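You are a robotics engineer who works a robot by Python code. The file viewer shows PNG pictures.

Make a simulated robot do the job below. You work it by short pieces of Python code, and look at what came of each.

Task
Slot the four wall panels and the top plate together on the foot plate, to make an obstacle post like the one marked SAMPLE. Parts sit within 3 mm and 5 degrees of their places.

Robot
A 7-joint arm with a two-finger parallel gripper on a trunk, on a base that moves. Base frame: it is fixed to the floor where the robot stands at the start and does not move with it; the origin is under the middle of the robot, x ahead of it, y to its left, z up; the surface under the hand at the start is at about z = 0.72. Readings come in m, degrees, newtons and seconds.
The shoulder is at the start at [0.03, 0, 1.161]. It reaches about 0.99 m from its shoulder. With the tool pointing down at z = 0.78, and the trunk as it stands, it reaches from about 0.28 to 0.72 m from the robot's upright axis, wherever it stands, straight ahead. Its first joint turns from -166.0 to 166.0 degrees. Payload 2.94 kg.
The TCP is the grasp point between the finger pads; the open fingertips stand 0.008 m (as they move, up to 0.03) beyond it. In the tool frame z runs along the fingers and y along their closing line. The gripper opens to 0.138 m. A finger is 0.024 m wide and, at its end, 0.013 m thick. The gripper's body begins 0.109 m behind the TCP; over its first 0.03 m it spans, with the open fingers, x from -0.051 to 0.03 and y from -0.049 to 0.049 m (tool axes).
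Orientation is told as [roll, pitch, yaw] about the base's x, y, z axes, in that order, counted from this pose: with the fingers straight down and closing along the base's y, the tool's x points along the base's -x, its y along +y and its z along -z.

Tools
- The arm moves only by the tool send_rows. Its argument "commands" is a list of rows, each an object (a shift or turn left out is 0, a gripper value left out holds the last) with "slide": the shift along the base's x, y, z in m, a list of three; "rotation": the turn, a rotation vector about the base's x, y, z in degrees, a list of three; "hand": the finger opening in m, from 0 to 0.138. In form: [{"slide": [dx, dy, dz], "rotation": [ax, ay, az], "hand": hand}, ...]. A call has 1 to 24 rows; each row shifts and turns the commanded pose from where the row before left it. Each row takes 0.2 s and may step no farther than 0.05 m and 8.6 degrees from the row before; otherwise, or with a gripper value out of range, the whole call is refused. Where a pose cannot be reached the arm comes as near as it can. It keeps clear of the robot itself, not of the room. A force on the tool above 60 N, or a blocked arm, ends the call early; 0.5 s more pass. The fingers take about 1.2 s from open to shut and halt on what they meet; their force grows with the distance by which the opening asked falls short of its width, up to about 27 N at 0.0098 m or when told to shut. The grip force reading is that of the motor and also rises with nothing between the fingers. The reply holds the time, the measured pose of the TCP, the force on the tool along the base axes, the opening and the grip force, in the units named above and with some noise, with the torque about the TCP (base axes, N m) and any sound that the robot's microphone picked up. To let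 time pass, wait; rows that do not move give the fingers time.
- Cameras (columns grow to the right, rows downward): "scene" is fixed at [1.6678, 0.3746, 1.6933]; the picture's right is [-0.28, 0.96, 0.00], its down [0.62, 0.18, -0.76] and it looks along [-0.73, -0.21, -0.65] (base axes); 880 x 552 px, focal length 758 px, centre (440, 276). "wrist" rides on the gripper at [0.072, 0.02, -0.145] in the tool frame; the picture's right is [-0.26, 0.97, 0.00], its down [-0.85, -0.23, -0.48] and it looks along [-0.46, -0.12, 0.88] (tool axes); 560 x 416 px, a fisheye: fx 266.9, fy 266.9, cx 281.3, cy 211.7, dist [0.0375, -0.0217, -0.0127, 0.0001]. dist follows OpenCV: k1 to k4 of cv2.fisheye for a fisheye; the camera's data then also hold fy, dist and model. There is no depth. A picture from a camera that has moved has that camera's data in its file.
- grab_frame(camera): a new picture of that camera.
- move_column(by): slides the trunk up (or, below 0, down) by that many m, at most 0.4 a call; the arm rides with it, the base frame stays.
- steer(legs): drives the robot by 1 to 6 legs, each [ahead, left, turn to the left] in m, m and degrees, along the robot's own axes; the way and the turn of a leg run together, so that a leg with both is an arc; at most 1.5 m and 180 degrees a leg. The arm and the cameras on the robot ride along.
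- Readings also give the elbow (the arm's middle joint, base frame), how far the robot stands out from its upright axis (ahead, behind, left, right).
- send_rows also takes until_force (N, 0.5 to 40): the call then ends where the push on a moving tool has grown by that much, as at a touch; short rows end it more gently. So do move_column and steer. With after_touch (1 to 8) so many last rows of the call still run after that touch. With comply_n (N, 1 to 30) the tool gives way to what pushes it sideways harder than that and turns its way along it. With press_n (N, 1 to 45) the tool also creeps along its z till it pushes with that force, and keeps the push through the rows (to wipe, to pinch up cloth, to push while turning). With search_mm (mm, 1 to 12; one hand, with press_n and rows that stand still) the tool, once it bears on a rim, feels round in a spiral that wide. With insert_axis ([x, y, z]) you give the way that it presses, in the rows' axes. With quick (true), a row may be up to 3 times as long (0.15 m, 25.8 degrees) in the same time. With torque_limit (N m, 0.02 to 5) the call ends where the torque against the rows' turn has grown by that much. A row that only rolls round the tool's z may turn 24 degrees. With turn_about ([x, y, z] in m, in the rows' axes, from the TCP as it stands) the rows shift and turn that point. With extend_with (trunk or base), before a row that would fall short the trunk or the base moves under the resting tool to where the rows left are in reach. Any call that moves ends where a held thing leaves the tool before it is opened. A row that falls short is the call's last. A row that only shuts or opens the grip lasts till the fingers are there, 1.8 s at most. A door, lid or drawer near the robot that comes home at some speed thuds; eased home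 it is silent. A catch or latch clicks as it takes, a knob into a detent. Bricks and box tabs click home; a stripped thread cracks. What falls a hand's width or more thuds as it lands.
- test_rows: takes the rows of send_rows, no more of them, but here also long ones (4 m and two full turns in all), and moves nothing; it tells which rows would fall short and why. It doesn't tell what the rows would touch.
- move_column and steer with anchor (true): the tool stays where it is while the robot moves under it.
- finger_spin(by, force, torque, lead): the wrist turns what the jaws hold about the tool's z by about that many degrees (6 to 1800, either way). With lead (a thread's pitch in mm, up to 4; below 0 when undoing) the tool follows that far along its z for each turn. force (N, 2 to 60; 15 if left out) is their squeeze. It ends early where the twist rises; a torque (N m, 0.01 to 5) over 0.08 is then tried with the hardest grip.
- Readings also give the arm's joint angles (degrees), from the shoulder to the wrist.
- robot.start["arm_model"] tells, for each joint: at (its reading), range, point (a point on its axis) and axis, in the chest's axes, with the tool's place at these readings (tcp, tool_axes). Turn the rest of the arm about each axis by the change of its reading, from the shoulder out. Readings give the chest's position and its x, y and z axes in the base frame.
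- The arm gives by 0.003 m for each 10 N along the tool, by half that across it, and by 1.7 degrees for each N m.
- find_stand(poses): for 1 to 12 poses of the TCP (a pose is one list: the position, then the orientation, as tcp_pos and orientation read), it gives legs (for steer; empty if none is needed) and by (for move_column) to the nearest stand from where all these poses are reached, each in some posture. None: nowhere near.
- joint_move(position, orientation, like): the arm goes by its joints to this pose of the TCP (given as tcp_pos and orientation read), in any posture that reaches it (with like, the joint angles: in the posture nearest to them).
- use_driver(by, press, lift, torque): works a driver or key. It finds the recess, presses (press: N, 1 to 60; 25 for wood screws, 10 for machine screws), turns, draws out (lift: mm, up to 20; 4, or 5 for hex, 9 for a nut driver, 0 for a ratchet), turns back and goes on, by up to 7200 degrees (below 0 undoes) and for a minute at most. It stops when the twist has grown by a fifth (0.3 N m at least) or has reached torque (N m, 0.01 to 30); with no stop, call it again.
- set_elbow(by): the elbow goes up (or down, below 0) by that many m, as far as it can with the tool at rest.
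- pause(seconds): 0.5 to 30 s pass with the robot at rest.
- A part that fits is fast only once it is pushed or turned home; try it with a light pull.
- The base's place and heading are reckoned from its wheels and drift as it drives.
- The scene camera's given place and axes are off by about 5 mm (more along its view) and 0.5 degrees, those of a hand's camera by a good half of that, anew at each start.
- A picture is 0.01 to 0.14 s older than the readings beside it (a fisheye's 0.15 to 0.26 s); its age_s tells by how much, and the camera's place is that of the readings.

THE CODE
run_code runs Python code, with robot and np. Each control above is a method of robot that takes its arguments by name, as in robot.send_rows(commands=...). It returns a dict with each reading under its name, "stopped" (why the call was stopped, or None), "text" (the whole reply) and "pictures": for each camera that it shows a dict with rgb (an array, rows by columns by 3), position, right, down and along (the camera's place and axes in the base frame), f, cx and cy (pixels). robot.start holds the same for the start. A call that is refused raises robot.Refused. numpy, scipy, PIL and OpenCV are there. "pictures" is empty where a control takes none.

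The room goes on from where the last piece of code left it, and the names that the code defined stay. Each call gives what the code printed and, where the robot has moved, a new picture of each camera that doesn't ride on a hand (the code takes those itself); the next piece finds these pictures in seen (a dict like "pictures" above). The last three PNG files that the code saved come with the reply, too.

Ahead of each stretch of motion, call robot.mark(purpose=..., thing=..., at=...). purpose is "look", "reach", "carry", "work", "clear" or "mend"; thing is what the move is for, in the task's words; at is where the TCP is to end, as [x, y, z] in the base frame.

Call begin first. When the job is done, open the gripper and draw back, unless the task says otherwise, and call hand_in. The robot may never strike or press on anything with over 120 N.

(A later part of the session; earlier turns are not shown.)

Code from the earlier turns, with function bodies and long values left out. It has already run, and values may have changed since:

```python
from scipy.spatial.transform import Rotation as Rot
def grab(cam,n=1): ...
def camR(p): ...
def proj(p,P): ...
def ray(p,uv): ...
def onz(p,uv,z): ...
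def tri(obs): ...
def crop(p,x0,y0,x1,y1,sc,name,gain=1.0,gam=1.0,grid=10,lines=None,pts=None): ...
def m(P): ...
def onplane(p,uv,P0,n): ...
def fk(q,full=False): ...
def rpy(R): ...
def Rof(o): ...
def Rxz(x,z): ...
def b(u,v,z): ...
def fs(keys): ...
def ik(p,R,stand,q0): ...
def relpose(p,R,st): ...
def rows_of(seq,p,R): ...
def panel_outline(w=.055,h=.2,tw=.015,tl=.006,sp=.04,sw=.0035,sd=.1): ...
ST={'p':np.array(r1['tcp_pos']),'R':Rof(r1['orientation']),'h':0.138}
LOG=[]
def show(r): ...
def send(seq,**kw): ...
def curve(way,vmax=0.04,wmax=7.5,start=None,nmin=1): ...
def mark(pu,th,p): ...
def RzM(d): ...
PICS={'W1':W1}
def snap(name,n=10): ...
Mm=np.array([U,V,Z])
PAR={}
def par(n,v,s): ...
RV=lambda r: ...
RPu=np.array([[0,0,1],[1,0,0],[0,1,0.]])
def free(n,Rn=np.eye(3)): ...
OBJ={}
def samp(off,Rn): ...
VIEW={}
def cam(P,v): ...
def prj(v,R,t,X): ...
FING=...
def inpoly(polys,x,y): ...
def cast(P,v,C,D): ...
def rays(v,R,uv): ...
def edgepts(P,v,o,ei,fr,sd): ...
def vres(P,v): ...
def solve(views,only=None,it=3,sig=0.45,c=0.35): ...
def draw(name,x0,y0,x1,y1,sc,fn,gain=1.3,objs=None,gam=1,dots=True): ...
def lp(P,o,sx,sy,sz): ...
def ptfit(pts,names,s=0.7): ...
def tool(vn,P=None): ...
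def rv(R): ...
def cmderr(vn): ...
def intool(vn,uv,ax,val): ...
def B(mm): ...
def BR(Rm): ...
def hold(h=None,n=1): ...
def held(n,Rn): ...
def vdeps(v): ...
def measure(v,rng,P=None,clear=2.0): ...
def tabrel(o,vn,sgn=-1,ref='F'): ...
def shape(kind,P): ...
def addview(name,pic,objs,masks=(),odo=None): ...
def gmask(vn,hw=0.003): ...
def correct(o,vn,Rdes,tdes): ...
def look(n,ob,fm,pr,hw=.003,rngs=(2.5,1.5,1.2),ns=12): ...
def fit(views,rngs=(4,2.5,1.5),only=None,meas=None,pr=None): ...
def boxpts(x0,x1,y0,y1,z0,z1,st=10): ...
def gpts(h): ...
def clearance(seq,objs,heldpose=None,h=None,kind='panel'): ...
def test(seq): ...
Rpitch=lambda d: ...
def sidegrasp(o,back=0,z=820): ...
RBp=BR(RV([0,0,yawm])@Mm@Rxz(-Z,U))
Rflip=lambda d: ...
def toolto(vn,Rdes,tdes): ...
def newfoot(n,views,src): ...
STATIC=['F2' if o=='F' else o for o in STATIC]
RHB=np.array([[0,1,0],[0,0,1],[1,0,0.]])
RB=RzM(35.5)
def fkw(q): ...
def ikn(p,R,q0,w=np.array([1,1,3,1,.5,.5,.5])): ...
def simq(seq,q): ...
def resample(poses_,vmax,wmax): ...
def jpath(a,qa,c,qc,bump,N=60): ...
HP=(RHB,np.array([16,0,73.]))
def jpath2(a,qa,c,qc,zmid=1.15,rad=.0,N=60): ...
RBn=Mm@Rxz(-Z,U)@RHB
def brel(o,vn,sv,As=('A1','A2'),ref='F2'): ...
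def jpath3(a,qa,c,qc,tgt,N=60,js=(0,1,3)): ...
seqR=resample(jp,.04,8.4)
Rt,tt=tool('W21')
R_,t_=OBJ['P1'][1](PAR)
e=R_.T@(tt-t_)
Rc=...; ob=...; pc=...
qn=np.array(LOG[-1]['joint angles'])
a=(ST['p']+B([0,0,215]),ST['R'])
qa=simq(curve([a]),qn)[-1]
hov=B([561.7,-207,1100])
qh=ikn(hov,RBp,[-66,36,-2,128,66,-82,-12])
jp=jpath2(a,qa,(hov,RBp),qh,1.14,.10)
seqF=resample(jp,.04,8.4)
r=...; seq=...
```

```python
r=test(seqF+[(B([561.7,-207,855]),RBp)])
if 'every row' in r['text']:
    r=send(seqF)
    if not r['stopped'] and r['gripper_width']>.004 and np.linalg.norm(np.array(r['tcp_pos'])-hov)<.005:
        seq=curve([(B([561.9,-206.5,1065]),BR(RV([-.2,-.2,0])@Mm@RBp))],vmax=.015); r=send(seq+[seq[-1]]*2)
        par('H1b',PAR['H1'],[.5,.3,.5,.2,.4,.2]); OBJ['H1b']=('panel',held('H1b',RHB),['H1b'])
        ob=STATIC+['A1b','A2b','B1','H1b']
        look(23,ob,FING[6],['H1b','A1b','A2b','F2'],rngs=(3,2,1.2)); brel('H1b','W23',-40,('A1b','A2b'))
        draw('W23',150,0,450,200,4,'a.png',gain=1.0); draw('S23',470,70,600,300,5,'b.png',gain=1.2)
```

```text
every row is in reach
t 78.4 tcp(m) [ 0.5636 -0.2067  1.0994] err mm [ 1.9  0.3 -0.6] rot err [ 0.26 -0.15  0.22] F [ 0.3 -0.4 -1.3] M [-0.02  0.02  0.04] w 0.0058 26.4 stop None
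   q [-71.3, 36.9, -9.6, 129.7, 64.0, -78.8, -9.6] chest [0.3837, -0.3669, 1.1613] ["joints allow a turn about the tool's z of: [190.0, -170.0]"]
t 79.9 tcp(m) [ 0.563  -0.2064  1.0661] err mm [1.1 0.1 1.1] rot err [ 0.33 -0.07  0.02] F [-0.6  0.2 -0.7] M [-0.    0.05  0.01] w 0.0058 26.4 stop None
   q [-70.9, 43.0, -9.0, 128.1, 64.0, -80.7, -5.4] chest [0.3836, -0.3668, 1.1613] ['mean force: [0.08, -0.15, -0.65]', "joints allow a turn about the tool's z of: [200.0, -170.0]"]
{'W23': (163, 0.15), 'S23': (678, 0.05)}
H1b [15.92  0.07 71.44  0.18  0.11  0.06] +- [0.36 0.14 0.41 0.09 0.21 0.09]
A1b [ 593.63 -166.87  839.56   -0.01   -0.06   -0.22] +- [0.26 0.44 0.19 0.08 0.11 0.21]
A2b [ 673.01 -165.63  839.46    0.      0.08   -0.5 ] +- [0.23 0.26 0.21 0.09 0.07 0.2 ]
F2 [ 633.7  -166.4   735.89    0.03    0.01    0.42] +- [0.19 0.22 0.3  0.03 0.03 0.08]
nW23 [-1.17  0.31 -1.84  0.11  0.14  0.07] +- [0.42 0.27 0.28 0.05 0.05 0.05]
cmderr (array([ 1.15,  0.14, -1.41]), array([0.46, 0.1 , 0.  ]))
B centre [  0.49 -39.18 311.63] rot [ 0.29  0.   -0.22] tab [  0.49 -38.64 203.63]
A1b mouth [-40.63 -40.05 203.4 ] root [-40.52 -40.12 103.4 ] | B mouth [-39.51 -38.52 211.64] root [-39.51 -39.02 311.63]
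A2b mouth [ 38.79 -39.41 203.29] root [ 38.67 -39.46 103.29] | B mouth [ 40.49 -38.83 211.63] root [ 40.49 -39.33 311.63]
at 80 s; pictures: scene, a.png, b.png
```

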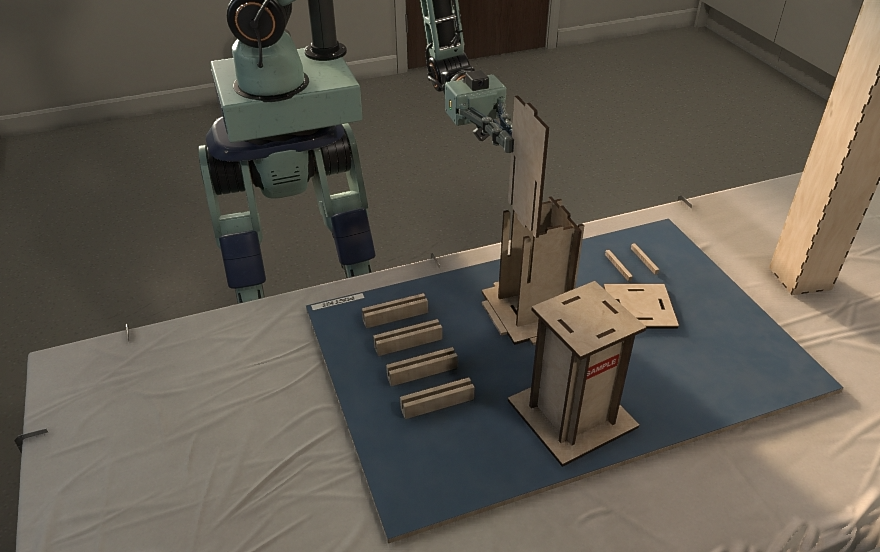

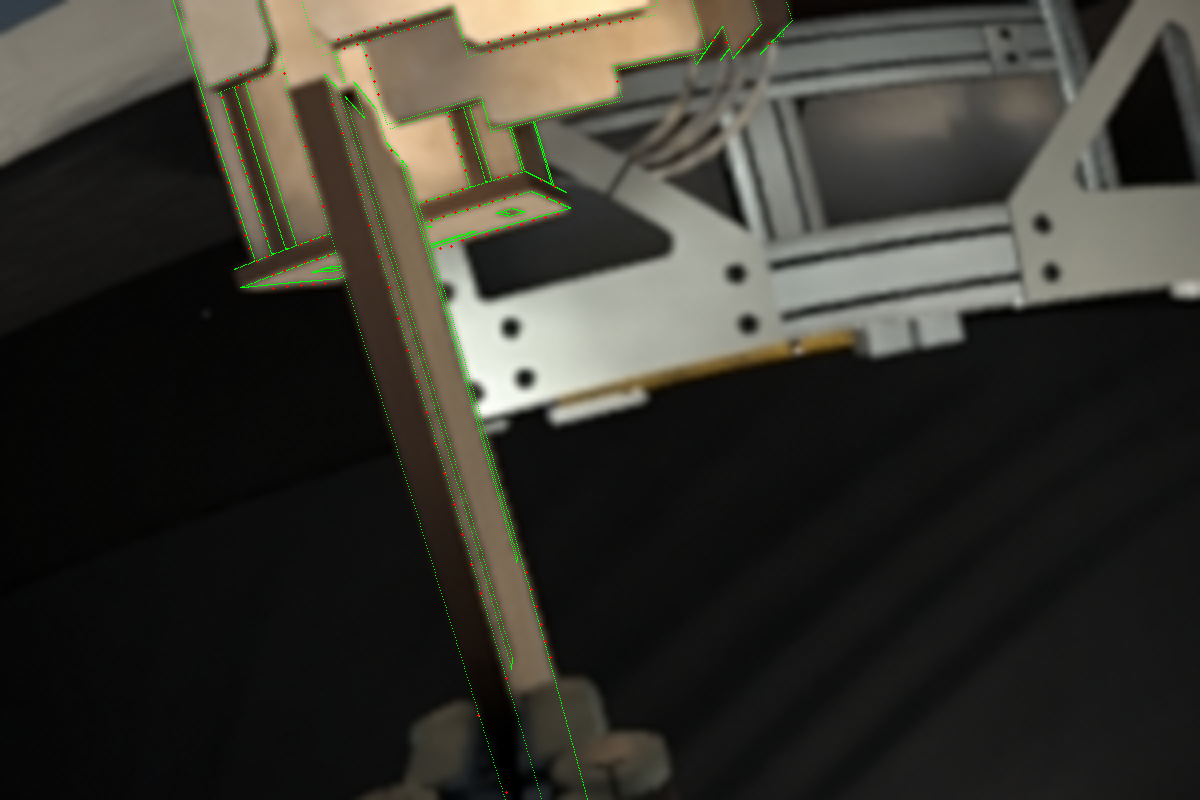

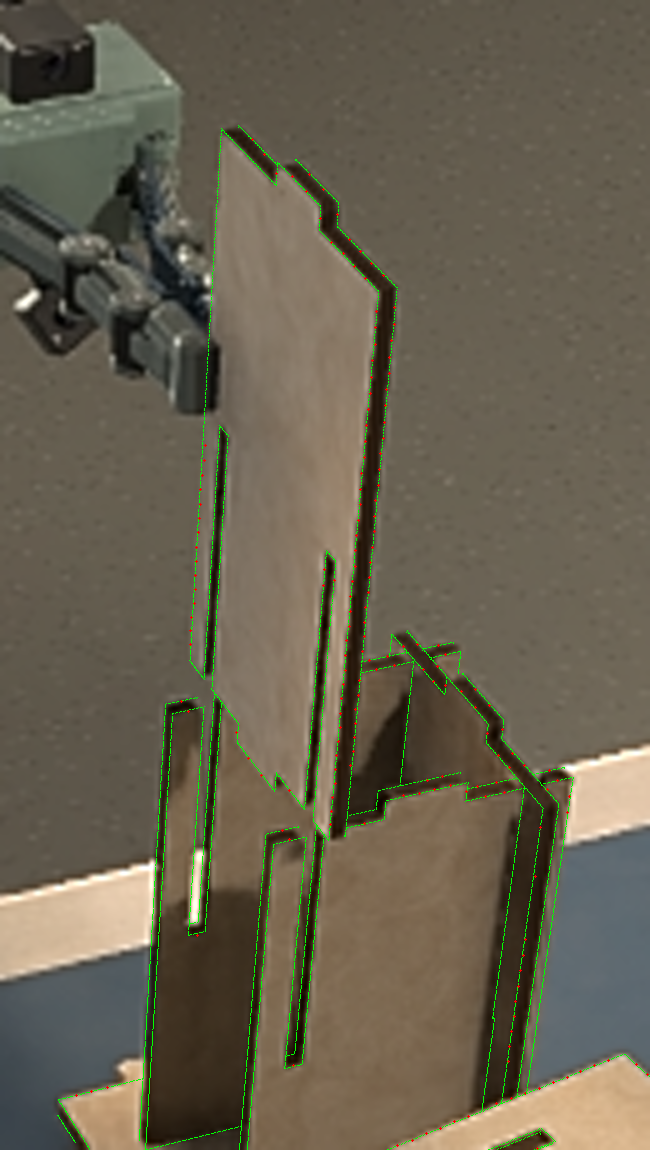

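```python
Rf,tf=OBJ['F2'][1](PAR)
pc,Rc=correct('H1b','W23',Rf@RV([0,0,.3])@RBn,tf+Rf@[-0.7,-39.8,307.5])
seq=[(pc,Rc)]+[(pc+B([0,0,-z]),Rc) for z in [3,6,9]+list(np.linspace(13,97,18))]
r=send(seq+[seq[-1]]*2,until_force=3)
look(24,ob,FING[6],['H1b','A1b','A2b','F2'],rngs=(3,2,1.2)); brel('H1b','W24',-40,('A1b','A2b'))
draw('W24',150,0,450,220,4,'a.png',gain=1.0); crop(PICS['S24'],470,140,600,330,6,'b.png',gain=1.3,grid=0)
```

```text
t 84.8 tcp(m) [ 0.5621 -0.2064  0.9656] err mm [1.4 1.3 1.7] rot err [ 0.29  0.15 -0.  ] F [ 0.4 -0.2 -1.3] M [0.05 0.05 0.03] w 0.0058 26.3 stop None
   q [-69.8, 59.8, -7.4, 121.7, 64.0, -84.8, 3.7] chest [0.3836, -0.3669, 1.1613] ['mean force: [0.43, 0.31, -1.03]', "joints allow a turn about the tool's z of: [190.0, -180.0]"]
{'W24': (184, 0.11), 'S24': (643, 0.05)}
H1b [16.29  0.1  71.47  0.2   0.16  0.07] +- [0.33 0.13 0.35 0.08 0.18 0.07]
A1b [ 593.59 -166.81  839.57    0.04   -0.04   -0.15] +- [0.23 0.23 0.18 0.07 0.11 0.17]
A2b [ 672.98 -165.63  839.43    0.01    0.08   -0.45] +- [0.23 0.25 0.2  0.09 0.07 0.19]
F2 [ 633.69 -166.45  735.89    0.03    0.01    0.42] +- [0.19 0.21 0.3  0.03 0.03 0.08]
nW24 [ 0.79  0.32 -0.17 -0.05 -0.07  0.09] +- [0.28 0.24 0.24 0.05 0.05 0.05]
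cmderr (array([1.21, 0.52, 0.92]), array([0.28, 0.14, 0.06]))
B centre [ -0.6  -39.37 212.41] rot [-0.17  0.08  0.34] tab [ -0.75 -39.69 104.41]
A1b mouth [-40.6  -40.03 203.37] root [-40.51 -40.01 103.37] | B mouth [-40.74 -39.9  112.47] root [-40.6  -39.61 212.47]
A2b mouth [ 38.81 -39.37 203.27] root [ 38.68 -39.41 103.27] | B mouth [ 39.26 -39.42 112.35] root [ 39.4  -39.13 212.35]
at 85 s; pictures: scene, a.png, b.png
```

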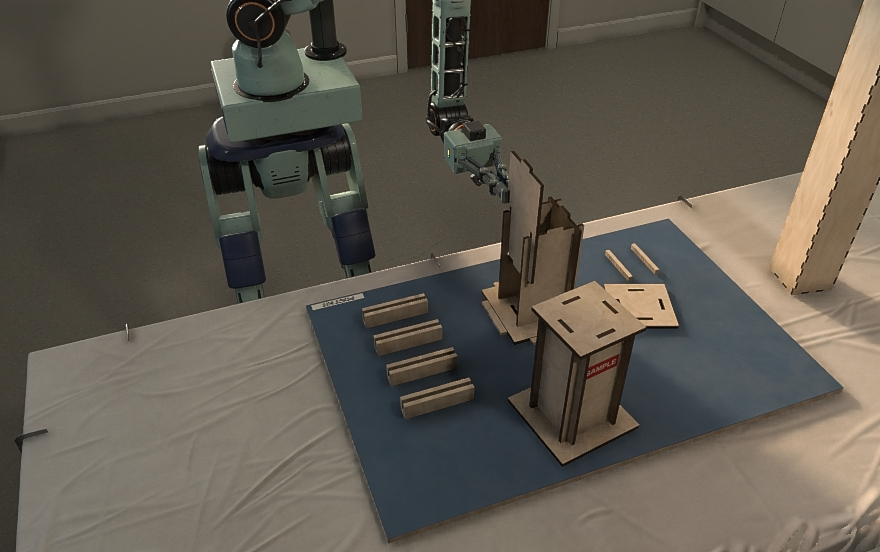

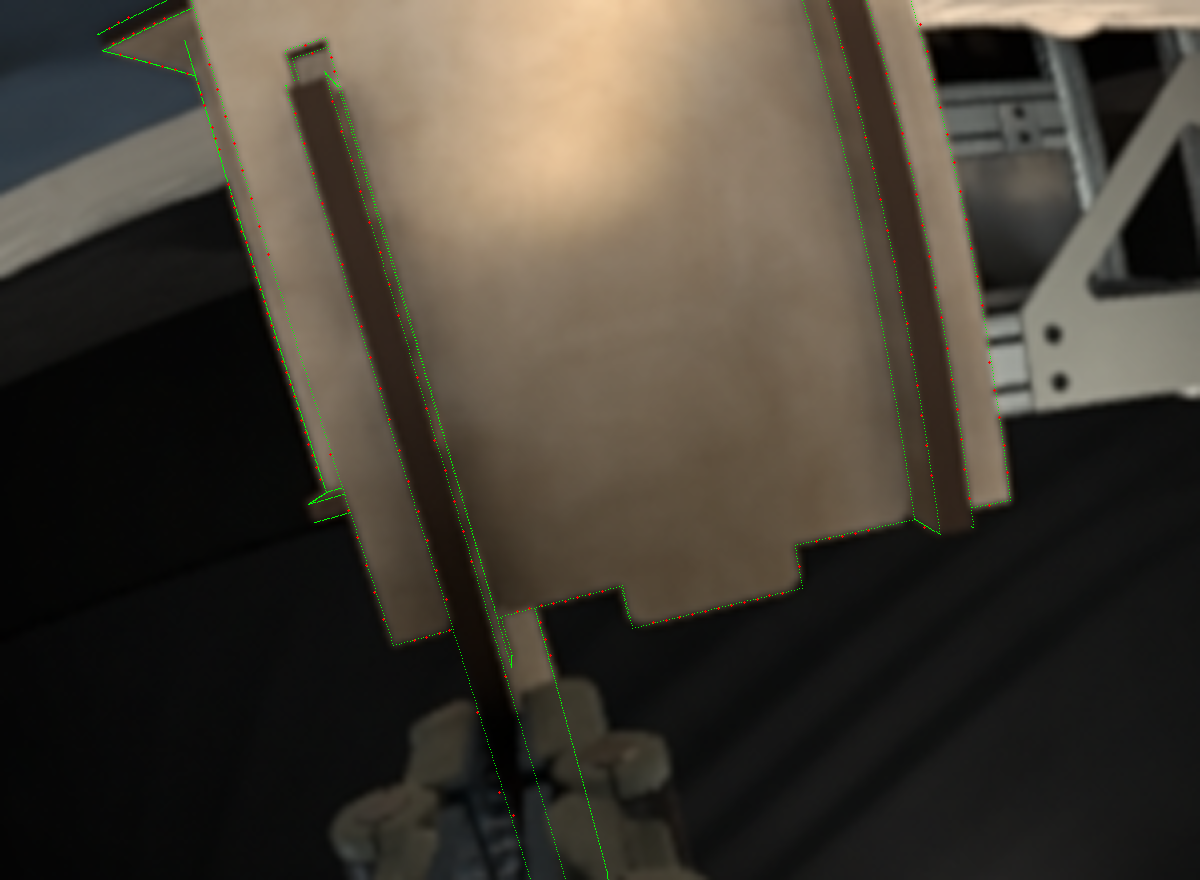

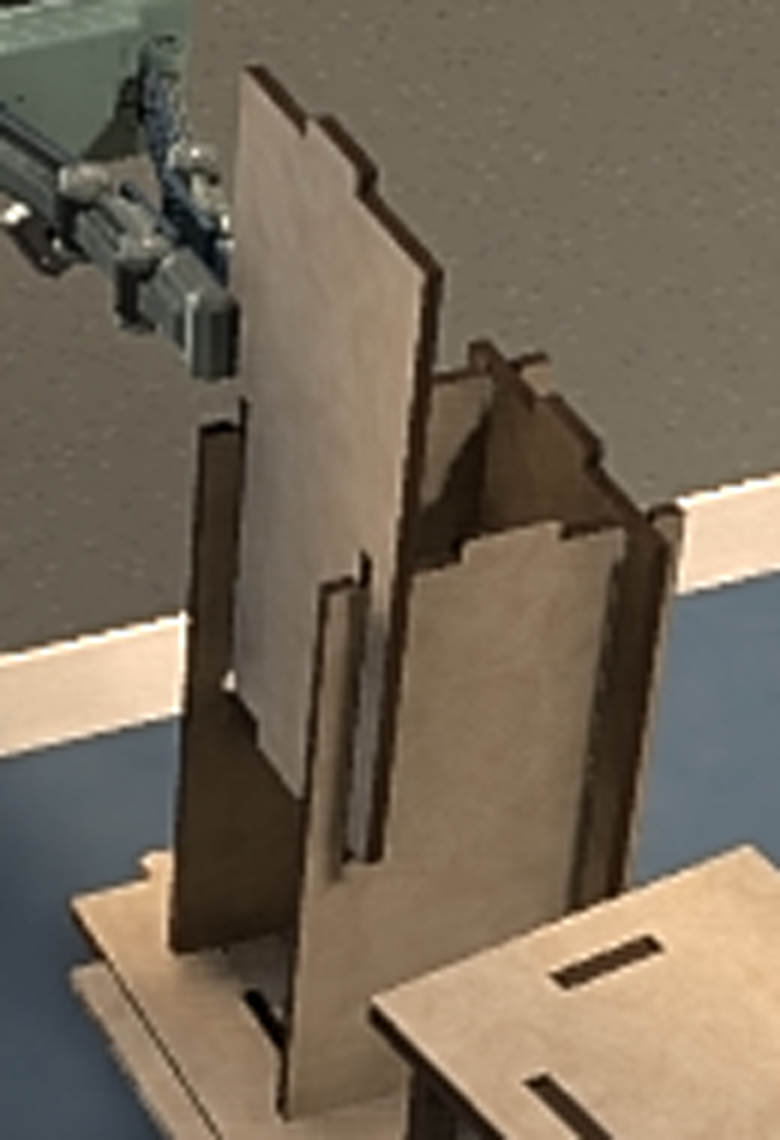

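```python
Rf,tf=OBJ['F2'][1](PAR)
pc,Rc=correct('H1b','W24',Rf@RV([0,0.05,.25])@RBn,tf+Rf@[-0.8,-39.8,208.5])
seq=[(pc,Rc)]+[(pc+B([0.4*z/92,0,-z]),Rc) for z in [2.5,5,7.5,10,13]+list(np.linspace(17.5,93,16))]
r=send(seq+[seq[-1]]*2,until_force=3.5)
for n in ('A1','A2'):
    par(n+'c',PAR[n+'b'],[.5,.5,.3,.1,.2,.5]); OBJ[n+'c']=('panel',free(n+'c',RPu),[n+'c'])
ob=STATIC+['A1c','A2c','B1','H1b']
look(25,ob,FING[6],['H1b','A1c','A2c','F2'],rngs=(3,2,1.2)); brel('H1b','W25',-40,('A1c','A2c'))
crop(PICS['W25'],120,0,490,340,3,'a.png',gain=1.2,grid=0); draw('S25',470,160,620,350,6,'b.png',gain=1.4)
```

```text
t 89.8 tcp(m) [ 0.5622 -0.2075  0.8682] err mm [1.3 0.6 1.3] rot err [ 0.32  0.24 -0.11] F [-1.   0.5 -0.1] M [-0.04  0.09  0.01] w 0.0058 26.1 stop None
   q [-68.8, 75.7, -6.0, 110.4, 65.2, -87.3, 8.0] chest [0.3836, -0.3669, 1.1613] ['mean force: [-0.13, -0.04, -0.72]', "joints allow a turn about the tool's z of: [180.0, -180.0]"]
{'W25': (275, 0.07), 'S25': (643, 0.05)}
H1b [16.32  0.1  71.5   0.22  0.22  0.07] +- [0.31 0.13 0.33 0.08 0.16 0.07]
A1c [ 593.52 -166.59  839.5    -0.     -0.13    0.04] +- [0.27 0.2  0.22 0.05 0.12 0.26]
A2c [ 673.01 -165.73  839.4     0.02    0.09   -0.24] +- [0.39 0.42 0.27 0.1  0.18 0.4 ]
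F2 [ 633.7  -166.44  735.89    0.03    0.01    0.42] +- [0.18 0.2  0.3  0.03 0.03 0.08]
nW25 [ 0.22 -0.33 -1.04 -0.   -0.01  0.  ] +- [0.24 0.2  0.23 0.03 0.04 0.04]
cmderr (array([0.92, 0.79, 0.43]), array([0.48, 0.09, 0.04]))
B centre [ -0.64 -39.56 114.96] rot [0.2  0.06 0.21] tab [ -0.75 -39.18   6.96]
A1c mouth [-40.71 -39.76 203.25] root [-40.47 -39.81 103.25] | B mouth [-40.75 -39.35  15.  ] root [-40.64 -39.71 115.  ]
A2c mouth [ 38.97 -39.52 203.15] root [ 38.83 -39.53 103.15] | B mouth [ 39.25 -39.06  14.92] root [ 39.36 -39.42 114.92]
at 90 s; pictures: scene, a.png, b.png
```

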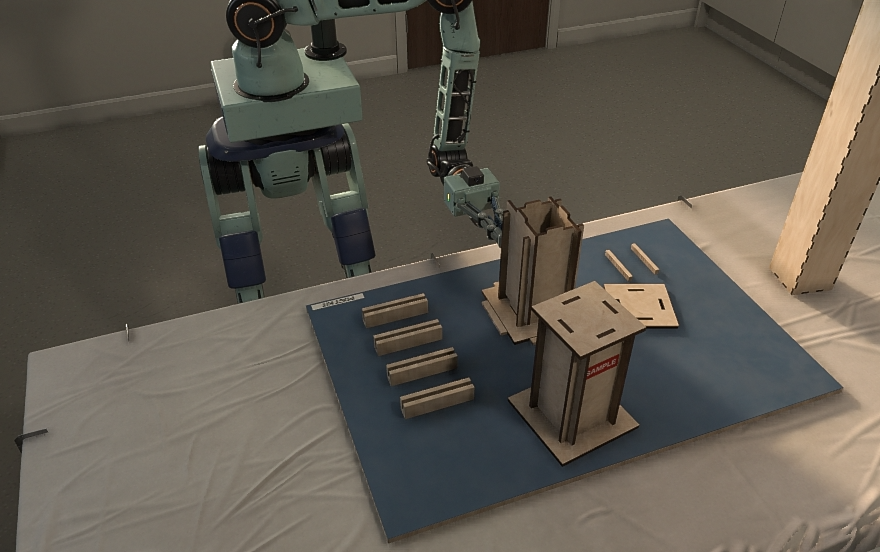

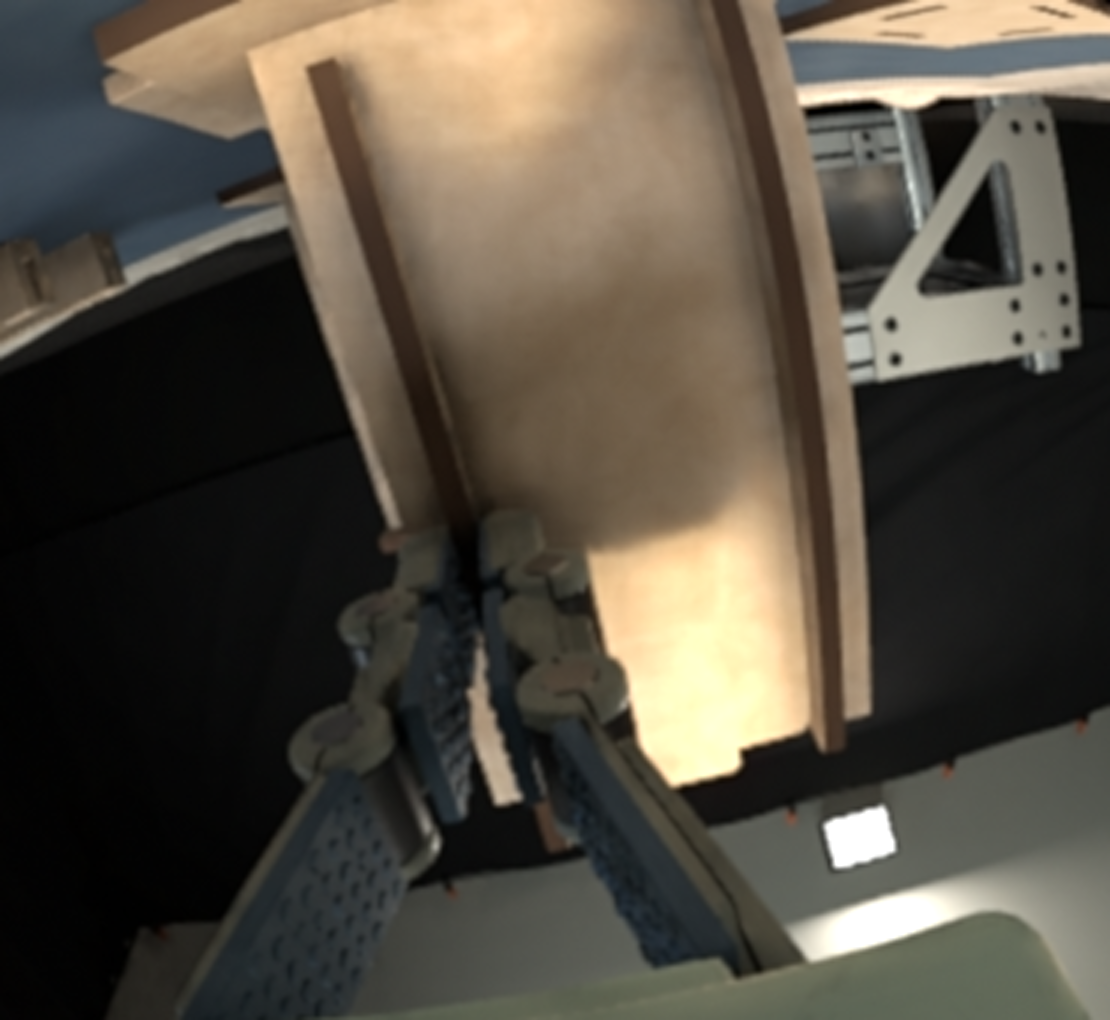

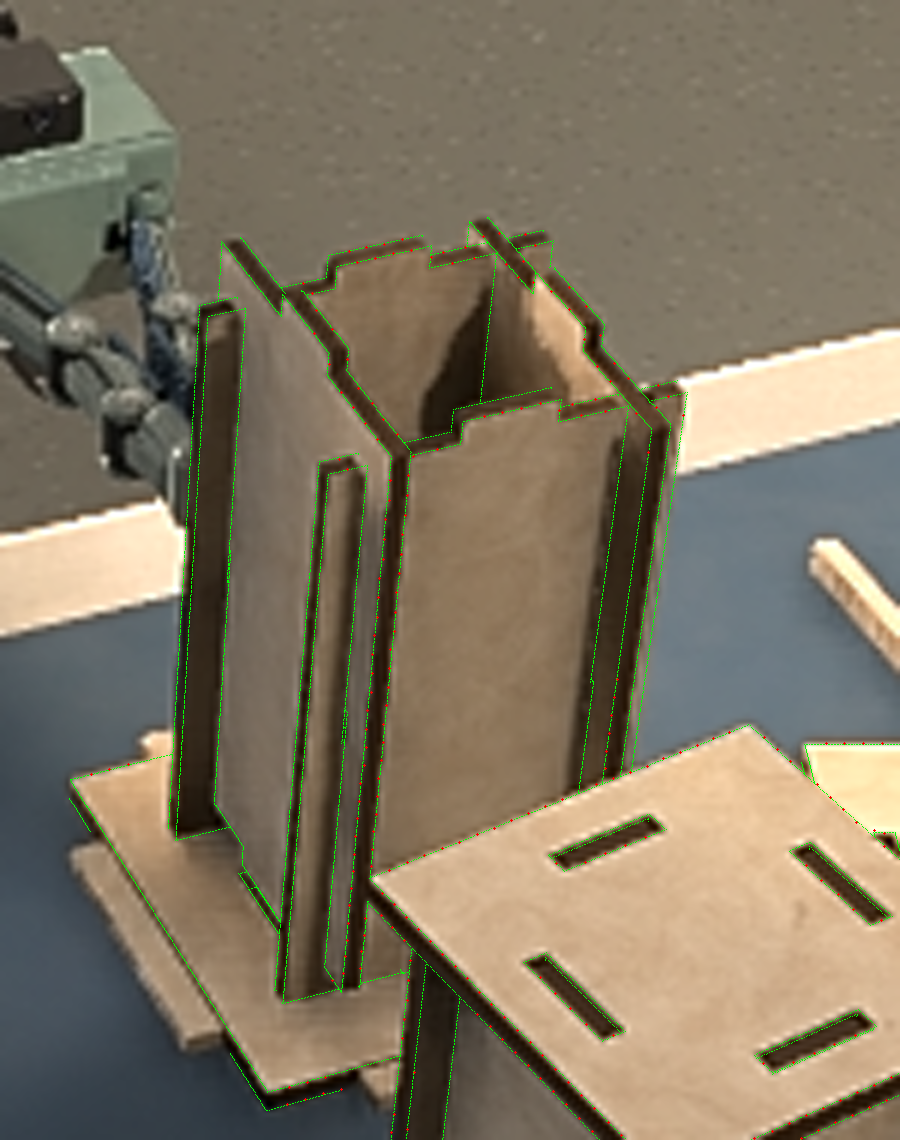

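```python
Rf,tf=OBJ['F2'][1](PAR)
pc,Rc=correct('H1b','W25',Rf@RV([0,0,.1])@RBn,tf+Rf@[-0.1,-39.9,114.0])
seq=[(pc,Rc)]+[(pc+B([0,0,-z]),Rc) for z in np.linspace(1.2,11.5,8)]
r=send(seq+[seq[-1]]*2,until_force=3)
for n in ('A1','A2'):
    par(n+'d',PAR[n+'c'],[.5,.5,.3,.1,.2,.5]); OBJ[n+'d']=('panel',free(n+'d',RPu),[n+'d'])
ob=STATIC+['A1d','A2d','B1','H1b']
look(26,ob,FING[6],['H1b','A1d','A2d','F2','T'],rngs=(3,2,1.2)); brel('H1b','W26',-40,('A1d','A2d'))
crop(PICS['W26'],120,0,490,340,3,'a.png',gain=1.2,grid=0); crop(PICS['S26'],470,160,620,350,6,'b.png',gain=1.4,grid=0)
```

```text
t 91.8 tcp(m) [ 0.5622 -0.2091  0.8621] err mm [ 0.8 -0.9  7.7] rot err [ 0.46 -0.3   0.3 ] F [ 0.   0.7 -0.6] M [ 0.04  0.07 -0.05] w 0.0058 25.9 stop stopped in row 8: the force on the tool changed by as much as was asked; the commanded pose now lies on the row's line, as far along as the tool got
   q [-68.9, 77.1, -6.0, 109.4, 65.4, -87.8, 8.2] chest [0.3836, -0.3668, 1.1613] ["joints allow a turn about the tool's z of: [180.0, -180.0]", "stopped in row 8: the force on the tool changed by as much as was asked; the commanded pose now lies on the row's line, as far along as the tool got"]
{'W26': (278, 0.08), 'S26': (642, 0.05)}
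H1b [16.38  0.1  71.54  0.23  0.23  0.08] +- [0.31 0.13 0.32 0.07 0.15 0.06]
A1d [ 593.51 -166.64  839.48    0.02   -0.32    0.26] +- [0.27 0.19 0.22 0.05 0.12 0.26]
A2d [ 672.85 -165.83  839.44    0.04    0.04   -0.02] +- [0.39 0.42 0.27 0.1  0.18 0.39]
F2 [ 633.74 -166.4   735.89    0.02    0.01    0.43] +- [0.17 0.2  0.3  0.03 0.03 0.08]
T [699.49  20.5  728.     0.05   0.06 -20.26] +- [ 0.18  0.18 10.    0.03  0.03  0.07]
nW26 [-0.46 -0.28 -0.36  0.05 -0.07 -0.05] +- [0.23 0.19 0.22 0.03 0.04 0.04]
cmderr (array([-0.86,  1.43, -0.97]), array([ 0.13,  0.02, -0.08]))
B centre [ -1.03 -39.96 109.22] rot [ 0.12 -0.36  0.27] tab [ -0.35 -39.73   1.22]
A1d mouth [-40.94 -39.89 203.21] root [-40.37 -39.9  103.21] | B mouth [-40.39 -39.93   8.97] root [-41.03 -40.15 108.96]
A2d mouth [ 38.82 -39.71 203.17] root [ 38.78 -39.68 103.17] | B mouth [ 39.6  -39.56   9.47] root [ 38.97 -39.78 109.47]
at 92 s; pictures: scene, a.png, b.png
```

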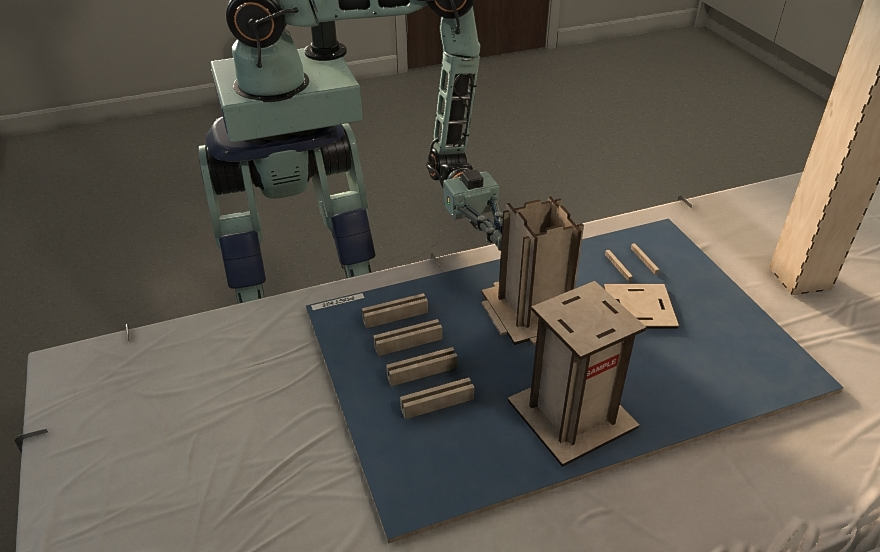

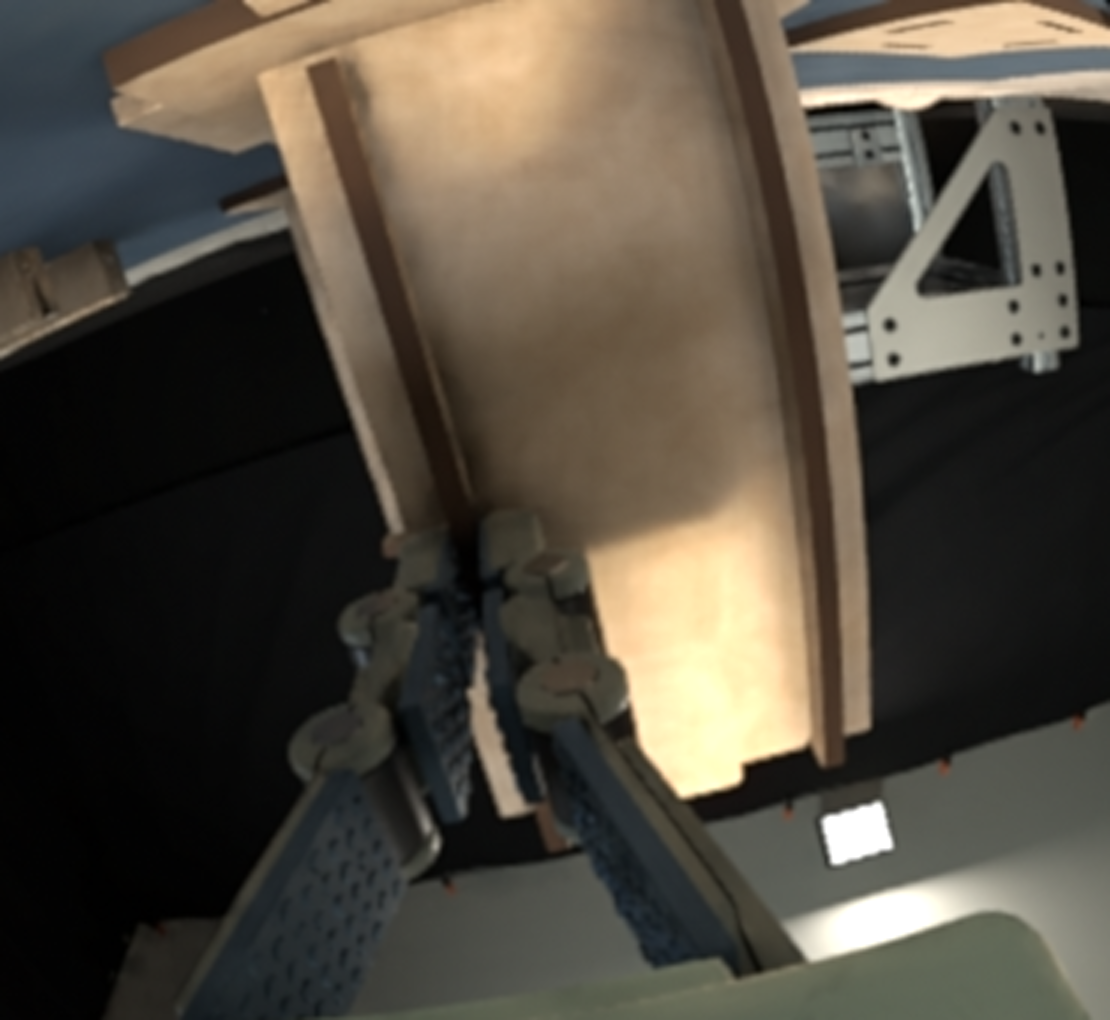

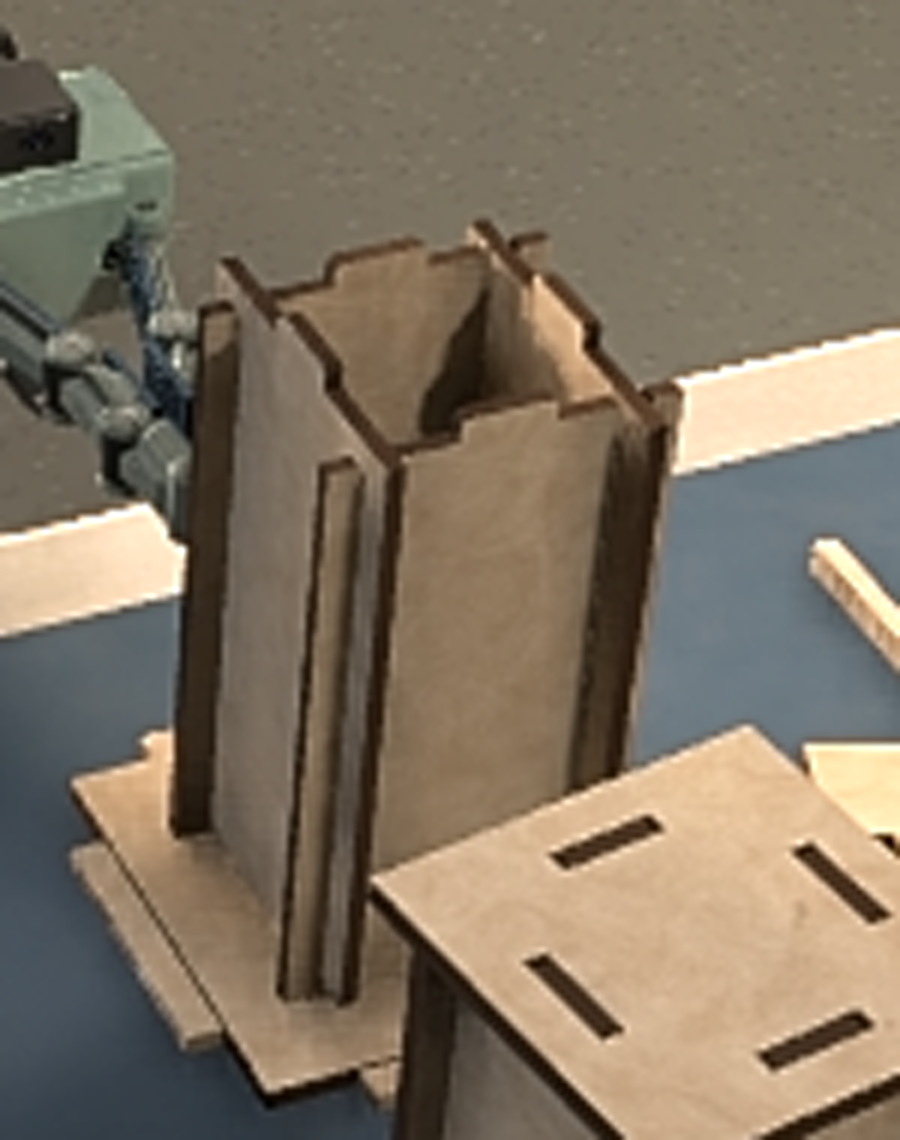

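```python
ST['R']=Rc.copy(); ST['p']=np.r_[pc[:2],ST['p'][2]-0.001]
p=ST['p'].copy(); Rn=BR(RV([-.05,.25,-.1])@Mm@Rc)
mark('work','wall panel',p+B([.9,0,-5.6]))
seq=[(p+B([.9,0.05,-z]),Rn) for z in (0.3,1.5,2.8,4.1,5.4,6.6)]
r=send(seq+[seq[-1]]*2,until_force=6); pc,Rc=seq[-1]
for n in ('A1','A2'):
    par(n+'e',PAR[n+'c'],[.5,.5,.3,.1,.2,.5]); OBJ[n+'e']=('panel',free(n+'e',RPu),[n+'e'])
ob=STATIC+['A1e','A2e','B1','H1b']
look(27,ob,FING[6],['H1b','A1e','A2e','F2'],rngs=(3,2,1.2)); brel('H1b','W27',-40,('A1e','A2e'))
crop(PICS['S27'],470,160,620,350,6,'b.png',gain=1.4,grid=0)
```

```text
t 93.9 tcp(m) [ 0.5625 -0.2079  0.8566] err mm [0.1 0.2 2.1] rot err [ 0.22 -0.14 -0.2 ] F [-0.5  0.8 -0.4] M [0.11 0.05 0.06] w 0.0058 26.2 stop stopped in row 8: the force on the tool changed by as much as was asked; the commanded pose now lies on the row's line, as far along as the tool got
   q [-68.7, 77.6, -5.8, 108.5, 65.8, -87.4, 7.4] chest [0.3835, -0.3669, 1.1613] ['mean force: [-3.72, -1.26, 3.95]', "joints allow a turn about the tool's z of: [180.0, -180.0]", "stopped in row 8: the force on the tool changed by as much as was asked; the commanded pose now lies on the row's line, as far along as the tool got"]
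{'W27': (312, 0.08), 'S27': (643, 0.05)}
H1b [16.42  0.12 71.65  0.21  0.24  0.08] +- [0.3  0.13 0.31 0.07 0.14 0.06]
A1e [ 594.19 -166.47  839.44    0.03   -0.21    0.19] +- [0.25 0.18 0.22 0.05 0.11 0.29]
A2e [ 673.2  -165.79  839.3     0.04    0.15   -0.07] +- [0.39 0.42 0.27 0.1  0.18 0.39]
F2 [ 633.68 -166.42  735.89    0.02    0.02    0.43] +- [0.16 0.19 0.3  0.03 0.03 0.08]
nW27 [ 0.9   0.64 -0.91  0.03  0.01  0.  ] +- [0.22 0.17 0.21 0.03 0.04 0.04]
cmderr (array([ 0.33,  0.97, -0.48]), array([ 0.12, -0.02,  0.03]))
B centre [  0.48 -39.93 103.66] rot [-0.17  0.01 -0.22] tab [  0.45 -40.26  -4.34]
A1e mouth [-40.08 -39.74 203.1 ] root [-39.69 -39.72 103.1 ] | B mouth [-39.54 -40.08   3.67] root [-39.52 -39.78 103.67]
A2e mouth [ 39.36 -39.67 202.99] root [ 39.14 -39.64 102.99] | B mouth [ 40.45 -40.39   3.65] root [ 40.48 -40.09 103.65]
at 94 s; pictures: scene, b.png
```

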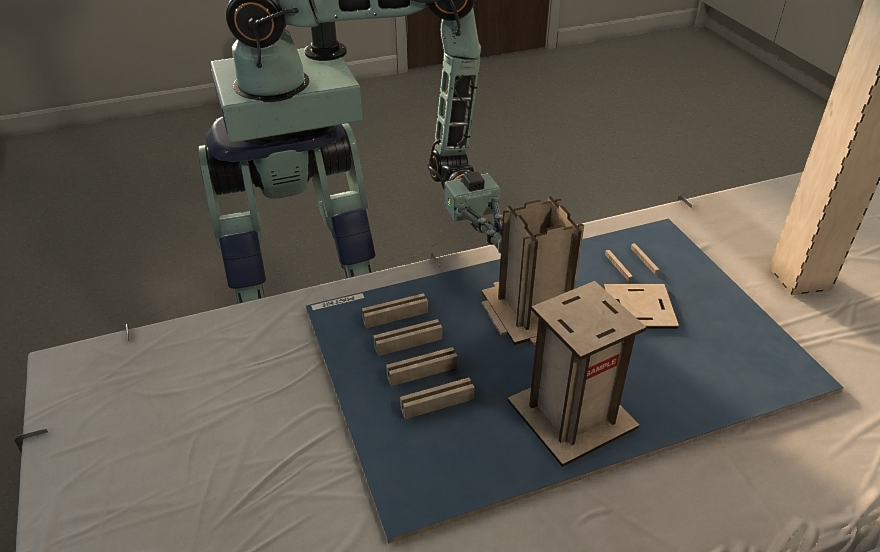

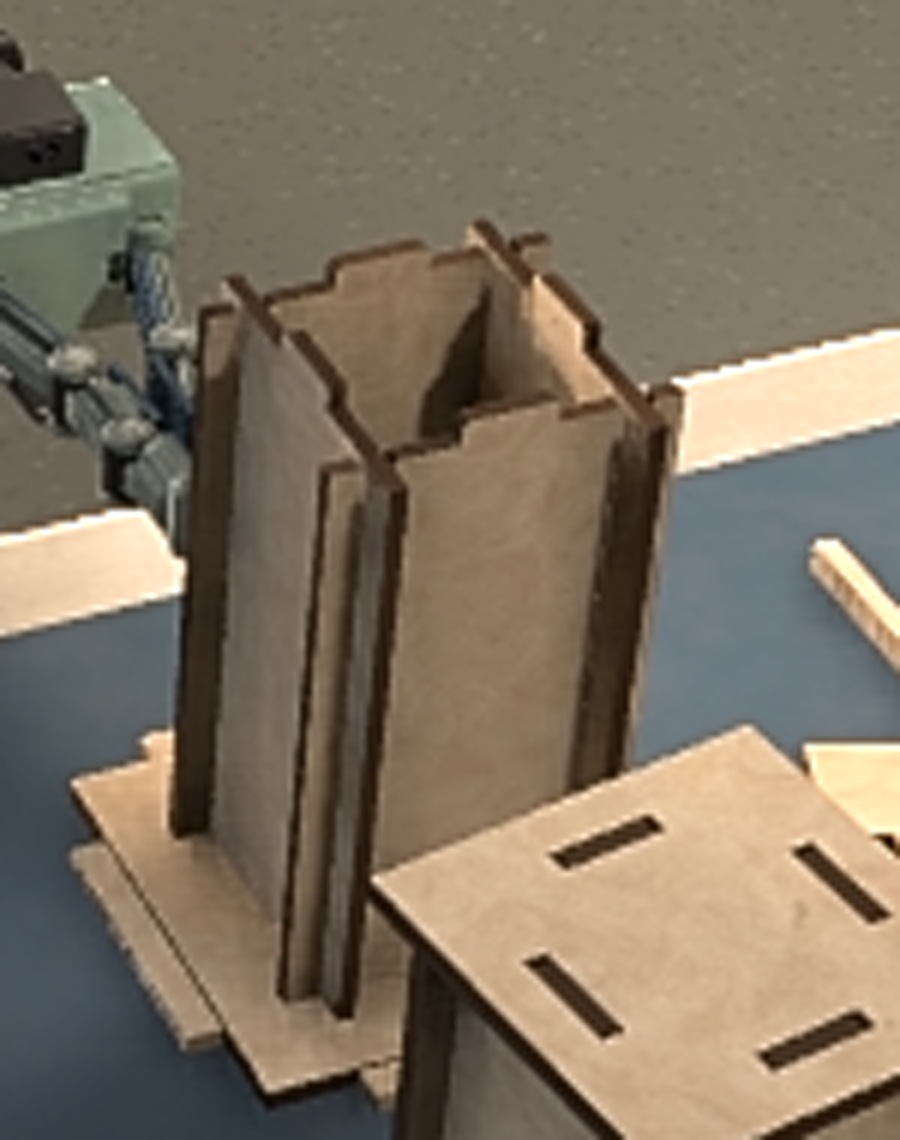

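```python
ST['R']=Rc.copy(); ST['p']=np.r_[pc[:2],ST['p'][2]-0.001]
R_,t_=OBJ['H1b'][1](PAR,VIEW['W27']); par('B2',np.r_[t_,0,0,.3],[1,1,1,.5,.3,1]); OBJ['B2']=('panel',free('B2',RBn),['B2'])
a=ST['p']+B([-38,0,8])
mark('clear','wall panel',a)
r=send(hold(0.02)+[(ST['p']+(a-ST['p'])*s,ST['R']) for s in (.25,.65,1)])
S28=grab('scene',12)
print(r['robot x, y, heading'],r['stands out'])
mark('reach','top plate',a+RB@np.array([0,.27,0]))
r0=r; r=robot.steer(legs=[[0,0.27,0]]); LOG.append(r); print(r['text'])
ST['p'],ST['R']=np.array(r['tcp_pos']),Rof(r['orientation'])
CH=np.array(r['chest position']); RB=np.array(r['chest axes']).T; RB=Rot.from_matrix(RB).as_matrix(); print(m(CH),m(ST['p']))
Wk=snap('W28'); crop(Wk,0,0,560,416,2,'a.png',gain=1.2,grid=50)
```

```text
t 95.4 tcp(m) [ 0.525  -0.2066  0.8646] err mm [0.6 1.6 1. ] rot err [ 0.3  -0.08 -0.1 ] F [ 0.9 -0.  -0.1] M [-0.01  0.01  0.  ] w 0.0203 0.0 stop None
   q [-71.4, 76.2, -3.0, 112.1, 69.2, -90.4, 8.4] chest [0.3836, -0.3668, 1.1613] ["joints allow a turn about the tool's z of: [180.0, -180.0]"]
[0.3851, -0.3677, 35.6] [0.459, 0.283, 0.406, 0.283]
time: 98.4
tcp_pos: [0.3872, 0.3647, 0.8636]
orientation: [-119.1, -89.6, 155.6]
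force: [0.1, 0.0, -0.3]
moment: [-0.02, 0.04, -0.02]
gripper_width: 0.0203
grasp_force: 0.0
joint angles: [-71.4, 76.2, -2.9, 112.1, 69.3, -90.4, 8.4]
elbow: [0.1478, 0.2158, 1.216]
trunk travel left (down, up): [-0.382, 0.072]
robot x, y, heading: [0.227, -0.1464, 35.3]
stands out: [0.459, 0.283, 0.406, 0.283]
chest position: [0.2263, -0.147, 1.162]
chest axes: [[0.8161, 0.5779, 0.0], [-0.5779, 0.8161, 0.0002], [0.0001, -0.0001, 1.0]]
[ 0.0954 -0.2524  1.162 ] [0.528  0.0647 0.8636]
at 98 s; pictures: scene, a.png
```

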